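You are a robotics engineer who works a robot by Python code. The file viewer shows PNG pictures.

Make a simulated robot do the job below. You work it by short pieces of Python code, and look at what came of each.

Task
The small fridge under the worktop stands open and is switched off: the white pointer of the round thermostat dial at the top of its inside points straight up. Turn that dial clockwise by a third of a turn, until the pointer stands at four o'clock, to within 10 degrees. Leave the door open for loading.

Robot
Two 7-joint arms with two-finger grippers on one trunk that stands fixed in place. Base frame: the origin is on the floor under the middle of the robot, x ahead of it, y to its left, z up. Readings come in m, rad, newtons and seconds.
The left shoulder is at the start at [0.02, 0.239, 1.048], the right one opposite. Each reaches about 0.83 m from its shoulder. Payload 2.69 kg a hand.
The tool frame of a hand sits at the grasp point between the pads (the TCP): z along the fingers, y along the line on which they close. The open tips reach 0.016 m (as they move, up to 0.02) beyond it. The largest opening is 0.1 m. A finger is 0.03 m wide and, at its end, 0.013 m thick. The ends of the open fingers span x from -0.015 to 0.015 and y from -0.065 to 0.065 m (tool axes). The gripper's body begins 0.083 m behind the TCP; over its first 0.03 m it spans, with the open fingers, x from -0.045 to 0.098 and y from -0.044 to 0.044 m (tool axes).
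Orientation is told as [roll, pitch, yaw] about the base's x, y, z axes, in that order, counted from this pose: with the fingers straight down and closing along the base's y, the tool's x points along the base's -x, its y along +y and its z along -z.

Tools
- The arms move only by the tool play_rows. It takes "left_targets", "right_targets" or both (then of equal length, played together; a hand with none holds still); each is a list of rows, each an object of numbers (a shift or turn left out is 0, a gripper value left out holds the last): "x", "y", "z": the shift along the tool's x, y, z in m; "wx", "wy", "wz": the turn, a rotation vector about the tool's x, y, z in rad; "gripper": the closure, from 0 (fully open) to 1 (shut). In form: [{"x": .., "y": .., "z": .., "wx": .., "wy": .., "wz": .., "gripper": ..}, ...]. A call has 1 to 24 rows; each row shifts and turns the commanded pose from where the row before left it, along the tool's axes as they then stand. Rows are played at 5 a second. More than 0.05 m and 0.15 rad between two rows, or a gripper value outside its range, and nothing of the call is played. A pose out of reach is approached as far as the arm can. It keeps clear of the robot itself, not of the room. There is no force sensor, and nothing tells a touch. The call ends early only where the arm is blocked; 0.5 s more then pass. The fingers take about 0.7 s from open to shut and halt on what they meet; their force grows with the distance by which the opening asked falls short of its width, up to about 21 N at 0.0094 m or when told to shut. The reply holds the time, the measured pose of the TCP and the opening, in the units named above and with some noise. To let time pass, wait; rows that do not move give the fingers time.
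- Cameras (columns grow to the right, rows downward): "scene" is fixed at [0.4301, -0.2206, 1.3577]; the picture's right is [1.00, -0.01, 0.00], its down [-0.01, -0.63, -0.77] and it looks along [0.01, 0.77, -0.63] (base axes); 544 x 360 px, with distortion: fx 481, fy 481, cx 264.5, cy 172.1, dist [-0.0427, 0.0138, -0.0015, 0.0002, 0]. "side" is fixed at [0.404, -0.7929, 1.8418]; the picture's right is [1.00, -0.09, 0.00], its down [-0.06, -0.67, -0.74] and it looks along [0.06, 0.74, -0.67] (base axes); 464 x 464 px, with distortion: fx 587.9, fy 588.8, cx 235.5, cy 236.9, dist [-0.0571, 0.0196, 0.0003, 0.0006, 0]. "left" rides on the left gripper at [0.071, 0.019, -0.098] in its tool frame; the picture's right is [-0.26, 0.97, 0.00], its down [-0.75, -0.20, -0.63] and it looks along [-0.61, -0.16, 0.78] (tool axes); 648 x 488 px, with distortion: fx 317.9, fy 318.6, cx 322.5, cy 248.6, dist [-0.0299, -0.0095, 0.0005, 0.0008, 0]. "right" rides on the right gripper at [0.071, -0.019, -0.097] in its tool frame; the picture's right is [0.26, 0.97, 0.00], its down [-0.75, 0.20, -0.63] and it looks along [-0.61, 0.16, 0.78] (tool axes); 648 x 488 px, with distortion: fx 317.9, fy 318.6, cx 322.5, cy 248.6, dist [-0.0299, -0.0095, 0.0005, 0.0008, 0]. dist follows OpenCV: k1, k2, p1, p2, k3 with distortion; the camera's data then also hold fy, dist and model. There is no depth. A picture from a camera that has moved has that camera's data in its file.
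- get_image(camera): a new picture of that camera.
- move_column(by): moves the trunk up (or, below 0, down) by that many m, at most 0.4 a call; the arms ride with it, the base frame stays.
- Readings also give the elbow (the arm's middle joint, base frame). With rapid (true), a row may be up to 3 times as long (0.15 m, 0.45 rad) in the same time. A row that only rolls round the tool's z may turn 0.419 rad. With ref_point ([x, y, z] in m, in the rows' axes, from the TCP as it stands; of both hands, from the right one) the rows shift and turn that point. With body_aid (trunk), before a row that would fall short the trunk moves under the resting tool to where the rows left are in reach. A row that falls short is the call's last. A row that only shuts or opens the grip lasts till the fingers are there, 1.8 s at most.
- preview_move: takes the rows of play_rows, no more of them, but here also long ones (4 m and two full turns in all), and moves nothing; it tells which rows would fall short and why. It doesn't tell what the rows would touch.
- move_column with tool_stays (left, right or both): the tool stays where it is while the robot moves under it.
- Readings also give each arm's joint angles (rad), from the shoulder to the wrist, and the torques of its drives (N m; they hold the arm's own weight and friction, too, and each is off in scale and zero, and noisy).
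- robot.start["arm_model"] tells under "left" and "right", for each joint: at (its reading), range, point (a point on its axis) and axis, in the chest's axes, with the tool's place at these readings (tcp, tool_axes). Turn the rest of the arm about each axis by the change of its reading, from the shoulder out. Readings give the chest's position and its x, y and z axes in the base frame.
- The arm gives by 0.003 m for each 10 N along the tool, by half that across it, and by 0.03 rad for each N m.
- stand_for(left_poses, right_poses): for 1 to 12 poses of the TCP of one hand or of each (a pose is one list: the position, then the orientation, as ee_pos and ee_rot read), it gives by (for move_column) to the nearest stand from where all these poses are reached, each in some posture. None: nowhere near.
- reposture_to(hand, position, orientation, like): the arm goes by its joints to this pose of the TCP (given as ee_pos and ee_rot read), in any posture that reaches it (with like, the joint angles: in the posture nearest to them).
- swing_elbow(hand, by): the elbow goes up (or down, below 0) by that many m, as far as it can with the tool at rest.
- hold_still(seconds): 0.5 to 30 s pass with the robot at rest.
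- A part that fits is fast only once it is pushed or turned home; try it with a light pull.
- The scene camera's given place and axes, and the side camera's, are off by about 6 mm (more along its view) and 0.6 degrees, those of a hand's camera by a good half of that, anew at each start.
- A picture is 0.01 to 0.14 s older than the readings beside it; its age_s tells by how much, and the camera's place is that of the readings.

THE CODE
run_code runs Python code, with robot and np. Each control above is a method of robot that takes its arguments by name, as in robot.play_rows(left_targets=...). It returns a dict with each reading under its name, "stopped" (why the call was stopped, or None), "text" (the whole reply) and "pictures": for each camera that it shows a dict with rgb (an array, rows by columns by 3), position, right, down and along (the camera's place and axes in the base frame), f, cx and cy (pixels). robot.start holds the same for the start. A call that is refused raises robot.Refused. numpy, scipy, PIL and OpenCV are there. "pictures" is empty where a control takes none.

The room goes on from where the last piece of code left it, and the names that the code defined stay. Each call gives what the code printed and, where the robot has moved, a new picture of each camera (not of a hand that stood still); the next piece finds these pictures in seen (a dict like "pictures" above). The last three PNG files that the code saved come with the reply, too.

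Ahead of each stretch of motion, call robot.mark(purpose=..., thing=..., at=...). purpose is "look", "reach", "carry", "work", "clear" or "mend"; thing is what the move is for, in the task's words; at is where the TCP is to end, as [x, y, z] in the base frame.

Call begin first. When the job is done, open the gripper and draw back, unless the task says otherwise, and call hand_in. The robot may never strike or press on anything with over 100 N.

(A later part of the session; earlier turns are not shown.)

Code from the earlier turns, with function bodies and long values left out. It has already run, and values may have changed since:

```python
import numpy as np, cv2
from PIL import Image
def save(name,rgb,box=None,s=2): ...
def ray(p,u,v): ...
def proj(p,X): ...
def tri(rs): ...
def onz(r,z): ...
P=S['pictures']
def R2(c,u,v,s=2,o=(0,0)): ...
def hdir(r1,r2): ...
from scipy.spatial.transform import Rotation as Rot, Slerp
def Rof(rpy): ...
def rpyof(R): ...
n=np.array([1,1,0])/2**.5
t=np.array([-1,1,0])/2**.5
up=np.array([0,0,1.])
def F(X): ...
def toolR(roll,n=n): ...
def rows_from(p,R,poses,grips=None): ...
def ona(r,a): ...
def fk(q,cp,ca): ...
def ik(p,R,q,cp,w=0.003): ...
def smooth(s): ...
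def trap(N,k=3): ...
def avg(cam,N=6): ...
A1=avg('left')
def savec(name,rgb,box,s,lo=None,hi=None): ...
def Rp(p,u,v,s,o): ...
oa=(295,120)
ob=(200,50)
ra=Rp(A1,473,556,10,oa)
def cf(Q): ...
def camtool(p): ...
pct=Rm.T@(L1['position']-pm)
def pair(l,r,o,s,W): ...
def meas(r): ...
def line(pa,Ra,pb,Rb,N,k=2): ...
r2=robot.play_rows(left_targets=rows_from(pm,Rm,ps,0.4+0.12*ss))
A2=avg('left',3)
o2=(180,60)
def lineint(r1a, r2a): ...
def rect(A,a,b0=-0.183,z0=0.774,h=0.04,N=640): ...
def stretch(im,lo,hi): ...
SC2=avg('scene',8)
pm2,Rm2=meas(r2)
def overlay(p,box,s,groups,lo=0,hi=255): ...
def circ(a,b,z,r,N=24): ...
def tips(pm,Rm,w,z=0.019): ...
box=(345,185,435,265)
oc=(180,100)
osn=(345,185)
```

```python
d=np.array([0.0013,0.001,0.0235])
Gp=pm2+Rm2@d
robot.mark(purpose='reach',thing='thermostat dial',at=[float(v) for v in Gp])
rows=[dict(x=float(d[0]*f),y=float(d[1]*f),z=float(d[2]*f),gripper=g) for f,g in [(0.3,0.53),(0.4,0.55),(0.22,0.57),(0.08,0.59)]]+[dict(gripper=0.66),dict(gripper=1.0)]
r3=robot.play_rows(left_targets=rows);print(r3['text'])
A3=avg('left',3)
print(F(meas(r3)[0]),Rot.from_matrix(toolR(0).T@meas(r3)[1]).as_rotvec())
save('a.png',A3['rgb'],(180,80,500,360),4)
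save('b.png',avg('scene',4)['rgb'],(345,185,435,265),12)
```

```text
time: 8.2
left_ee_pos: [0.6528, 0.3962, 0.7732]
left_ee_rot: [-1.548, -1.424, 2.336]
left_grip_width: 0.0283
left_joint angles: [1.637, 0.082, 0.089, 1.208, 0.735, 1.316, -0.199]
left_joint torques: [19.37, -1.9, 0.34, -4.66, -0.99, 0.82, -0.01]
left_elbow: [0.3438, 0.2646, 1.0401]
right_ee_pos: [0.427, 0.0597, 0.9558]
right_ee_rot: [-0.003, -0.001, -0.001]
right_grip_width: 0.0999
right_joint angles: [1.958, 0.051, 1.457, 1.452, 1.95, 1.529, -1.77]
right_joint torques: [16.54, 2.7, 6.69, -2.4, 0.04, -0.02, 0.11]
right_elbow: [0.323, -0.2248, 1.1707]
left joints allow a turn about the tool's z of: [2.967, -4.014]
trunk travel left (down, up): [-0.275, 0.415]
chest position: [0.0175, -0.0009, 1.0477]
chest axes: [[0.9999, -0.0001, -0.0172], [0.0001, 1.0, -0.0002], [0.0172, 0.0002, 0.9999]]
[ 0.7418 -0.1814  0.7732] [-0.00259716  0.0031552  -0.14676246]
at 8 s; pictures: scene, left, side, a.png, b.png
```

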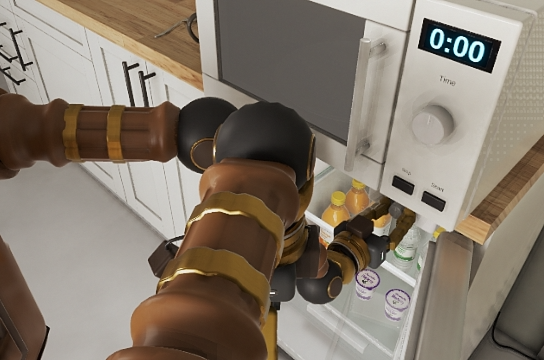

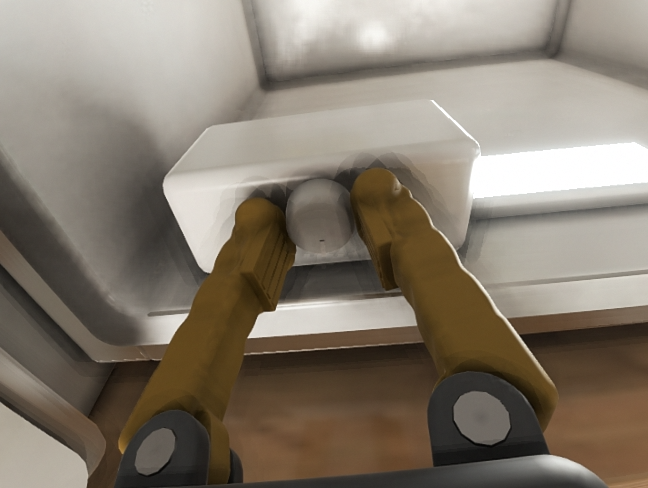

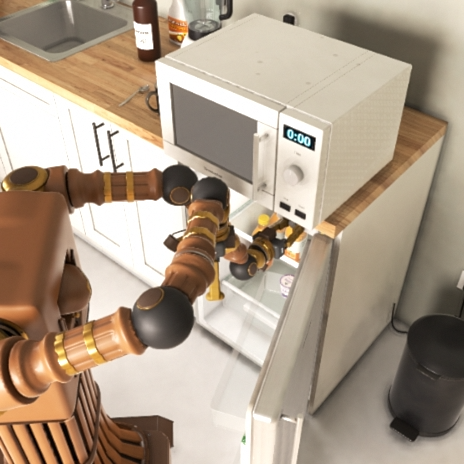

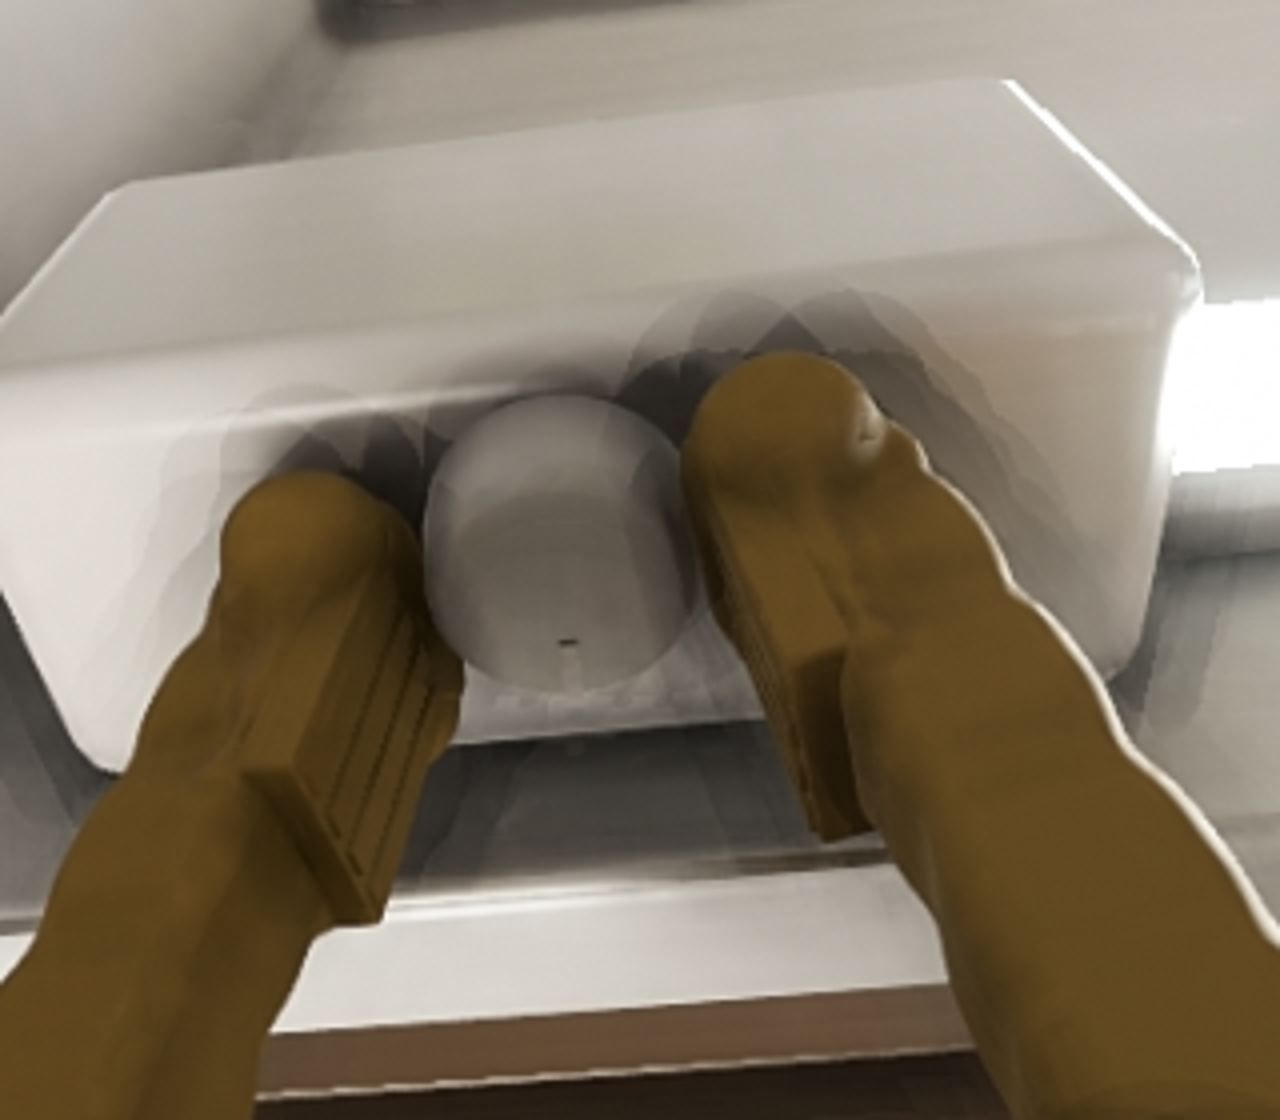

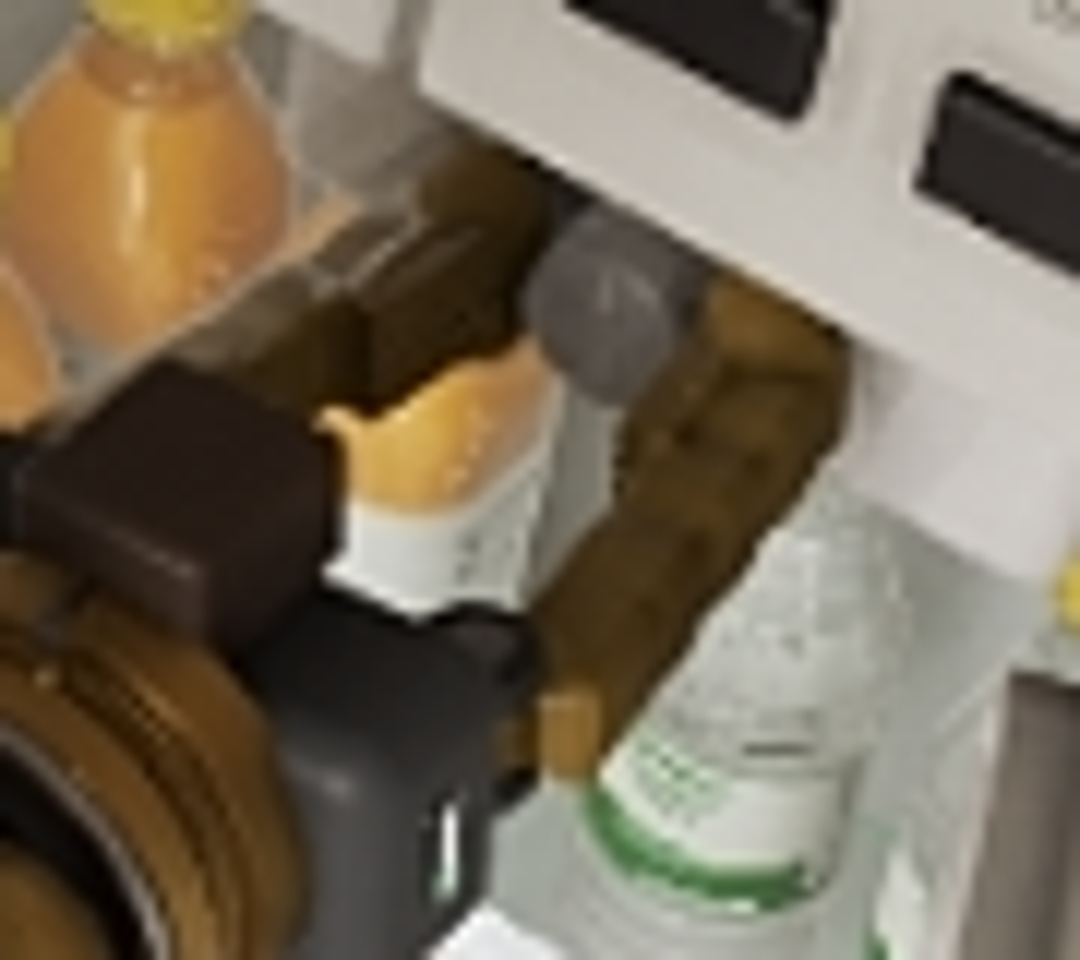

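```python
pm3,Rm3=meas(r3)
ss=np.diff(np.r_[0,trap(13,2)])
rows=[dict(wz=float(2.094*s),gripper=1.0) for s in ss]
pv=robot.preview_move(left_targets=rows)['text'];print(pv,ss.max()*2.094)
if 'every row is in reach' in pv:
    robot.mark(purpose='work',thing='thermostat dial',at=[float(v) for v in pm3])
    r4=robot.play_rows(left_targets=rows);print(r4['text'])
    A4=avg('left',4)
    print(F(meas(r4)[0]),Rot.from_matrix(toolR(0).T@meas(r4)[1]).as_rotvec())
    Image.fromarray(np.hstack([stretch(rect(A3,0.7495),40,190),stretch(rect(A4,0.7495),40,190)])).save('a.png')
    save('b.png',A4['rgb'],(180,80,500,360),4)
```

```text
every row is in reach 0.1903636363636364
time: 11.3
left_ee_pos: [0.6539, 0.3936, 0.7708]
left_ee_rot: [1.568, 0.382, -0.788]
left_grip_width: 0.0283
left_joint angles: [1.611, -0.152, -0.274, 1.204, 1.023, 1.124, -2.121]
left_joint torques: [20.68, 0.64, -4.49, -4.07, 0.47, 2.36, -0.06]
left_elbow: [0.3416, 0.1983, 1.0348]
right_ee_pos: [0.4286, 0.061, 0.9538]
right_ee_rot: [-0.003, 0.001, -0.001]
right_grip_width: 0.0999
right_joint angles: [1.958, 0.051, 1.457, 1.452, 1.95, 1.529, -1.768]
right_joint torques: [16.64, 3.3, 6.99, -2.03, 0.08, 0.0, 0.14]
right_elbow: [0.323, -0.2248, 1.1707]
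left joints allow a turn about the tool's z of: [0.873, -6.109]
trunk travel left (down, up): [-0.275, 0.415]
chest position: [0.0194, -0.0003, 1.05]
chest axes: [[0.9998, -0.0001, -0.0184], [0.0001, 1.0, -0.0003], [0.0184, 0.0003, 0.9998]]
[ 0.7407 -0.1841  0.7708] [3.56273719e-03 1.89900029e-04 1.95279799e+00]
at 11 s; pictures: scene, left, side, a.png, b.png
```

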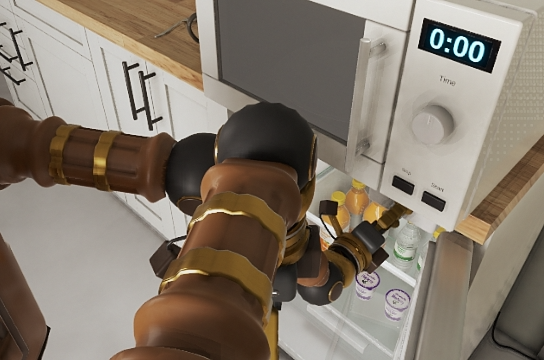

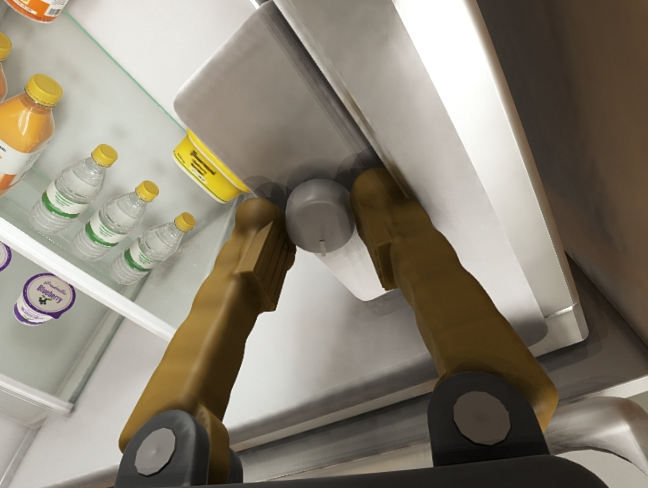

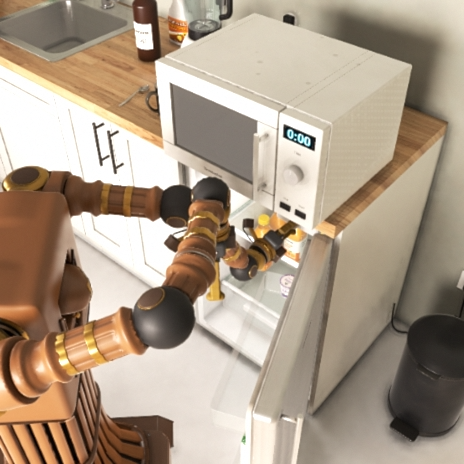

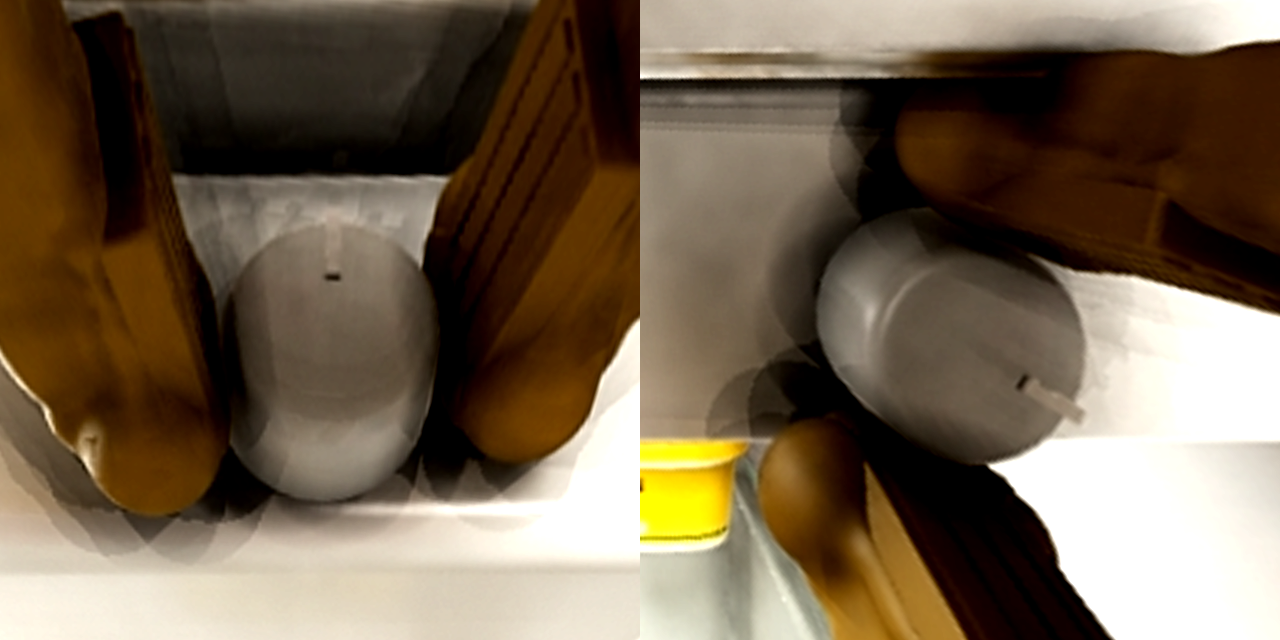

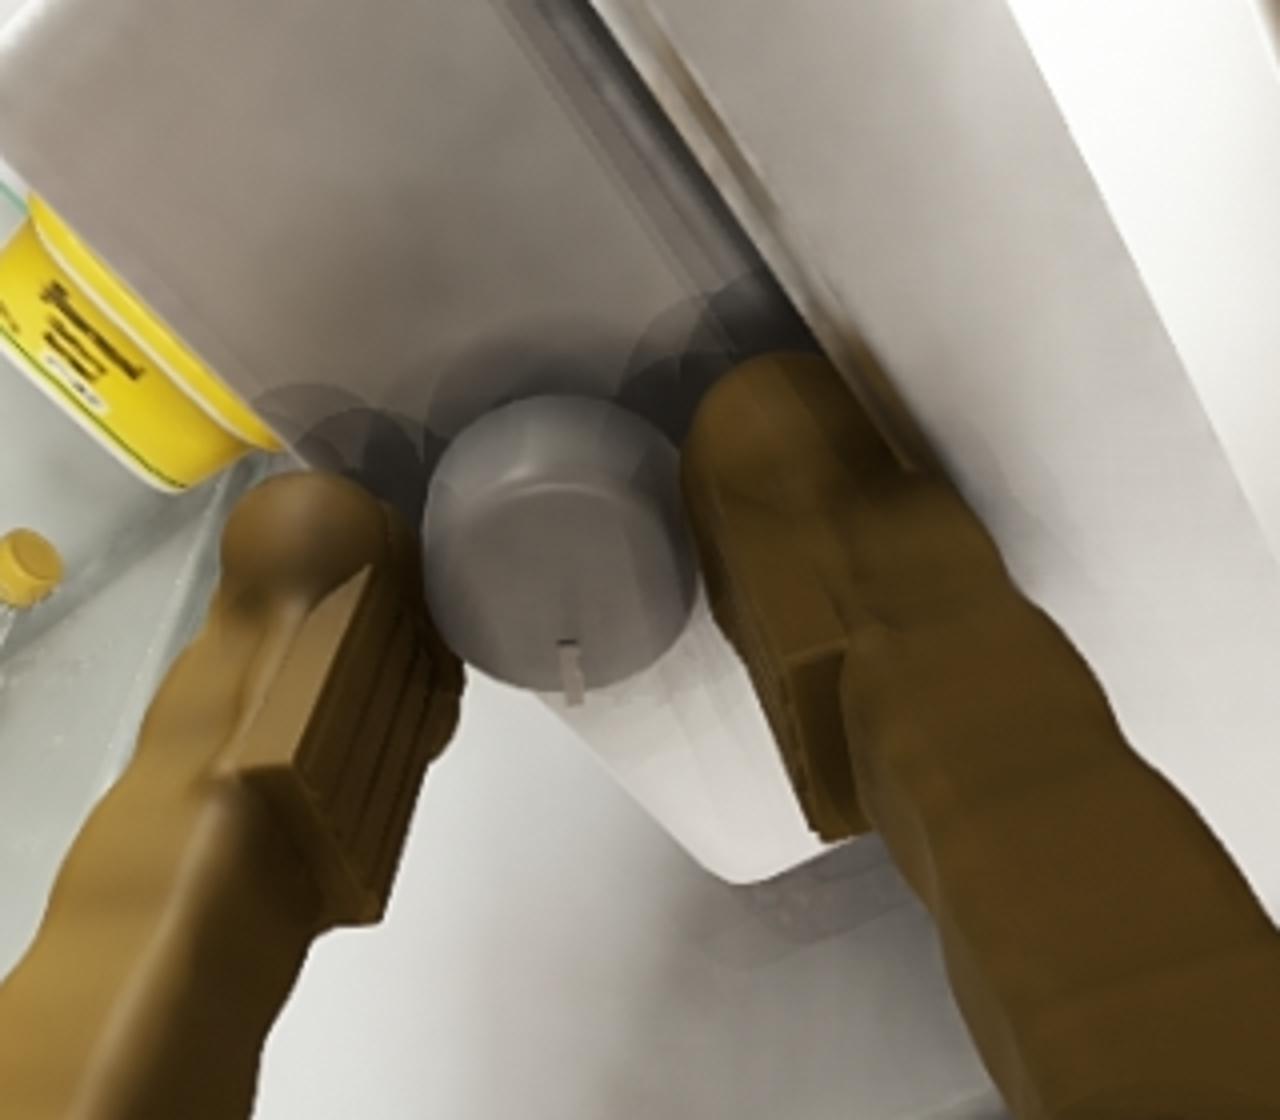

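```python
pm4,Rm4=meas(r4)
End=0.612*n-0.13*t+0.771*up
back=[0,0.004,0.012,0.024,0.039,0.055,0.071,0.087,0.102,0.114,0.123,0.128]
ps=[];gr=[]
for i,bk in enumerate(back):
    u=np.clip((bk-0.028)/(0.128-0.028),0,1); s=smooth(u)*0.5+u*0.5
    ps.append((pm4-bk*n+t*(End@t-pm4@t)*s,Rm4@Rot.from_rotvec([0,0,-1.0*s]).as_matrix()))
    gr.append(0.665*(1-np.clip((bk-0.04)/0.08,0,1)))
rows=rows_from(pm4,Rm4,ps,gr)
rows[0]=dict(gripper=0.665)
rows.insert(1,dict(gripper=0.665))
# keep the mixed rows under the turn limit
mx=max(abs(r.get('wz',0)) for r in rows)
if mx>0.145:
    for r in rows:
        if 'wz' in r: r['wz']*=0.145/mx
    # recompute shifts in the scaled frames
    ang=np.cumsum([r.get('wz',0) for r in rows[1:]])
    ps=[(p,Rm4@Rot.from_rotvec([0,0,a]).as_matrix()) for (p,_),a in zip(ps,ang)]
    rows=rows_from(pm4,Rm4,ps,gr); rows[0]=dict(gripper=0.665); rows.insert(1,dict(gripper=0.665))
pv=robot.preview_move(left_targets=rows)['text'];print(pv,sum(r.get('wz',0) for r in rows))
if 'every row is in reach' in pv:
    robot.mark(purpose='clear',thing='thermostat dial',at=[float(v) for v in ps[-1][0]])
    r5=robot.play_rows(left_targets=rows);print(r5['text'])
    A5=avg('left',6)
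    Image.fromarray(stretch(rect(A5,0.7495,N=900),70,230)).save('a.png')
    savec('b.png',avg('scene',6)['rgb'],(345,185,435,265),12,80,220)
```

```text
every row is in reach -0.7289069412048579
time: 14.6
left_ee_pos: [0.5271, 0.3431, 0.7741]
left_ee_rot: [1.569, -0.353, -0.79]
left_grip_width: 0.0993
left_joint angles: [1.754, -0.192, -0.051, 1.766, 0.958, 1.52, -1.145]
left_joint torques: [15.71, 0.15, -1.52, -1.38, -0.03, 0.99, 0.02]
left_elbow: [0.3368, 0.1805, 1.0777]
right_ee_pos: [0.4266, 0.0615, 0.9546]
right_ee_rot: [-0.003, -0.001, -0.001]
right_grip_width: 0.0999
right_joint angles: [1.957, 0.051, 1.459, 1.452, 1.948, 1.529, -1.768]
right_joint torques: [16.43, 2.83, 6.89, -2.27, 0.05, 0.03, 0.09]
right_elbow: [0.322, -0.2254, 1.1665]
left joints allow a turn about the tool's z of: [1.047, -5.76]
trunk travel left (down, up): [-0.275, 0.415]
chest position: [0.0179, -0.0002, 1.0485]
chest axes: [[0.9999, 0.0, -0.0173], [0.0, 1.0, 0.0], [0.0173, 0.0, 0.9999]]
at 15 s; pictures: scene, left, side, a.png, b.png
```

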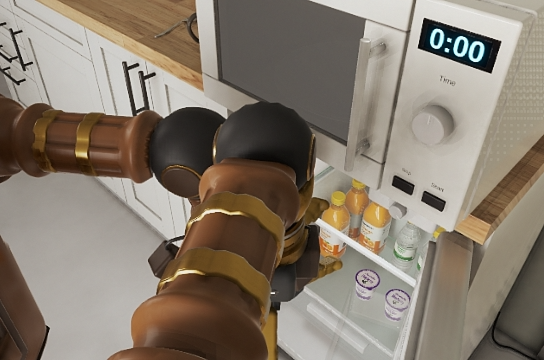

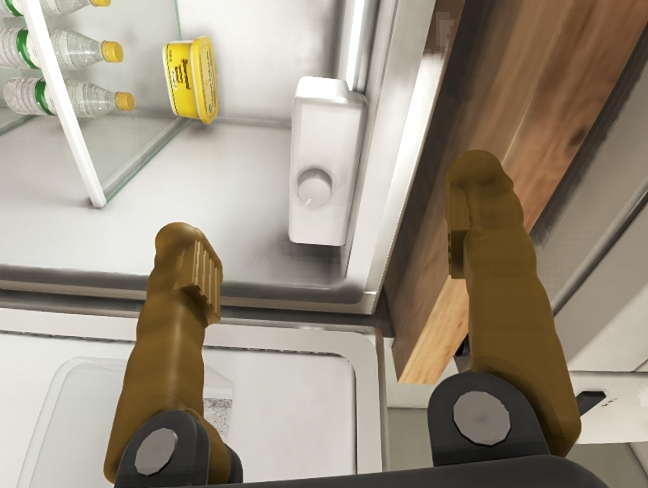

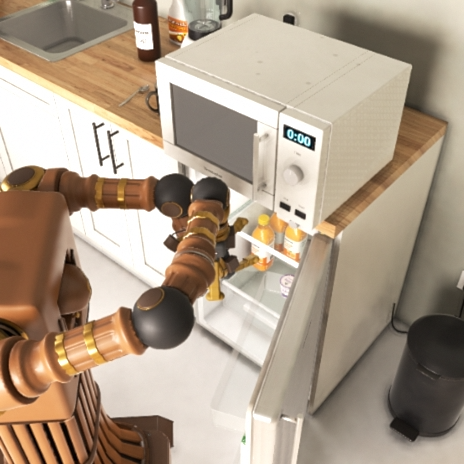

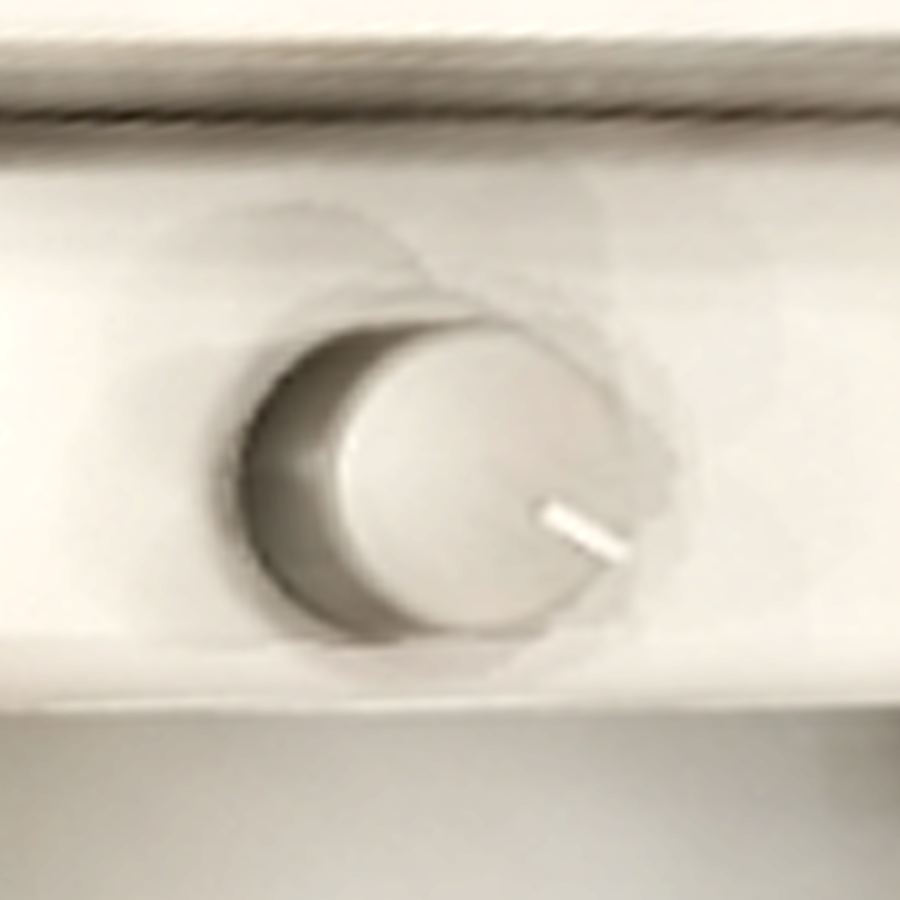

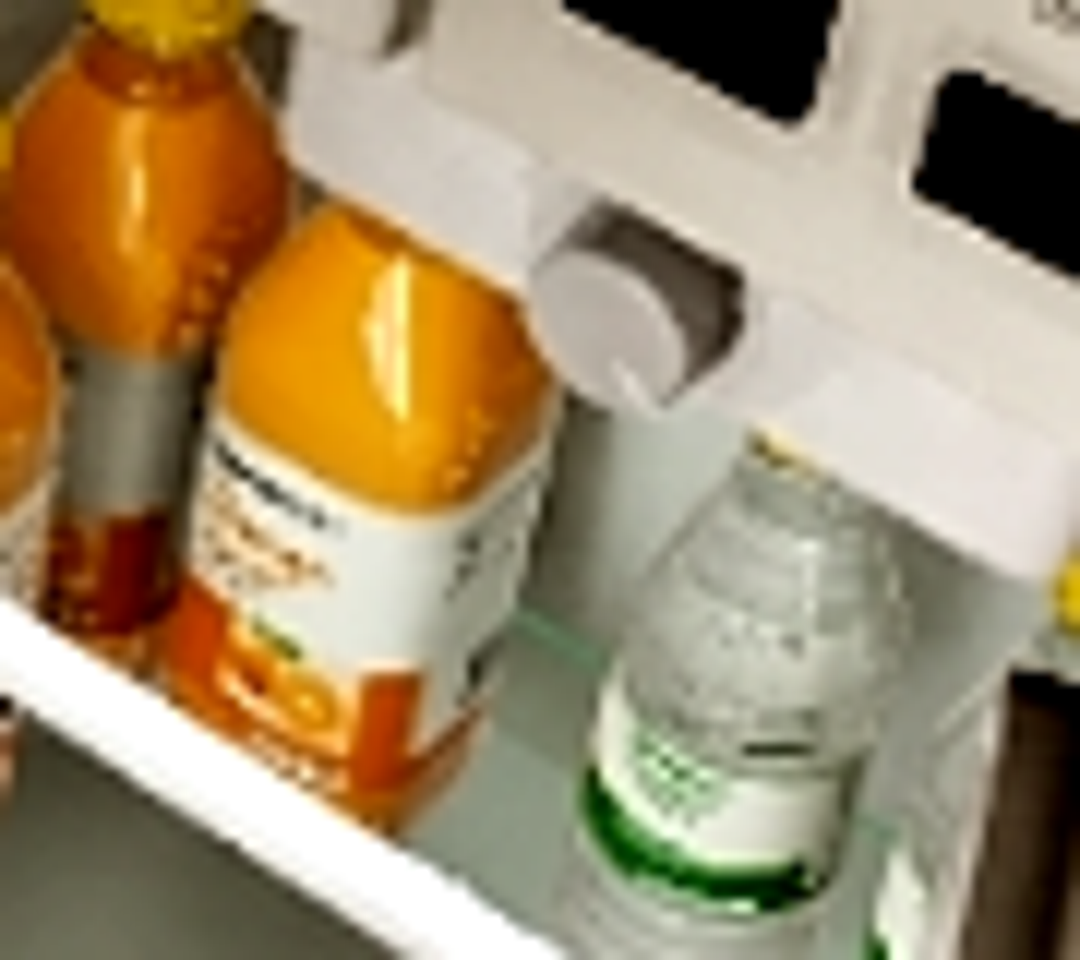

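Request:
hand_in()

```text
Handed in.
```

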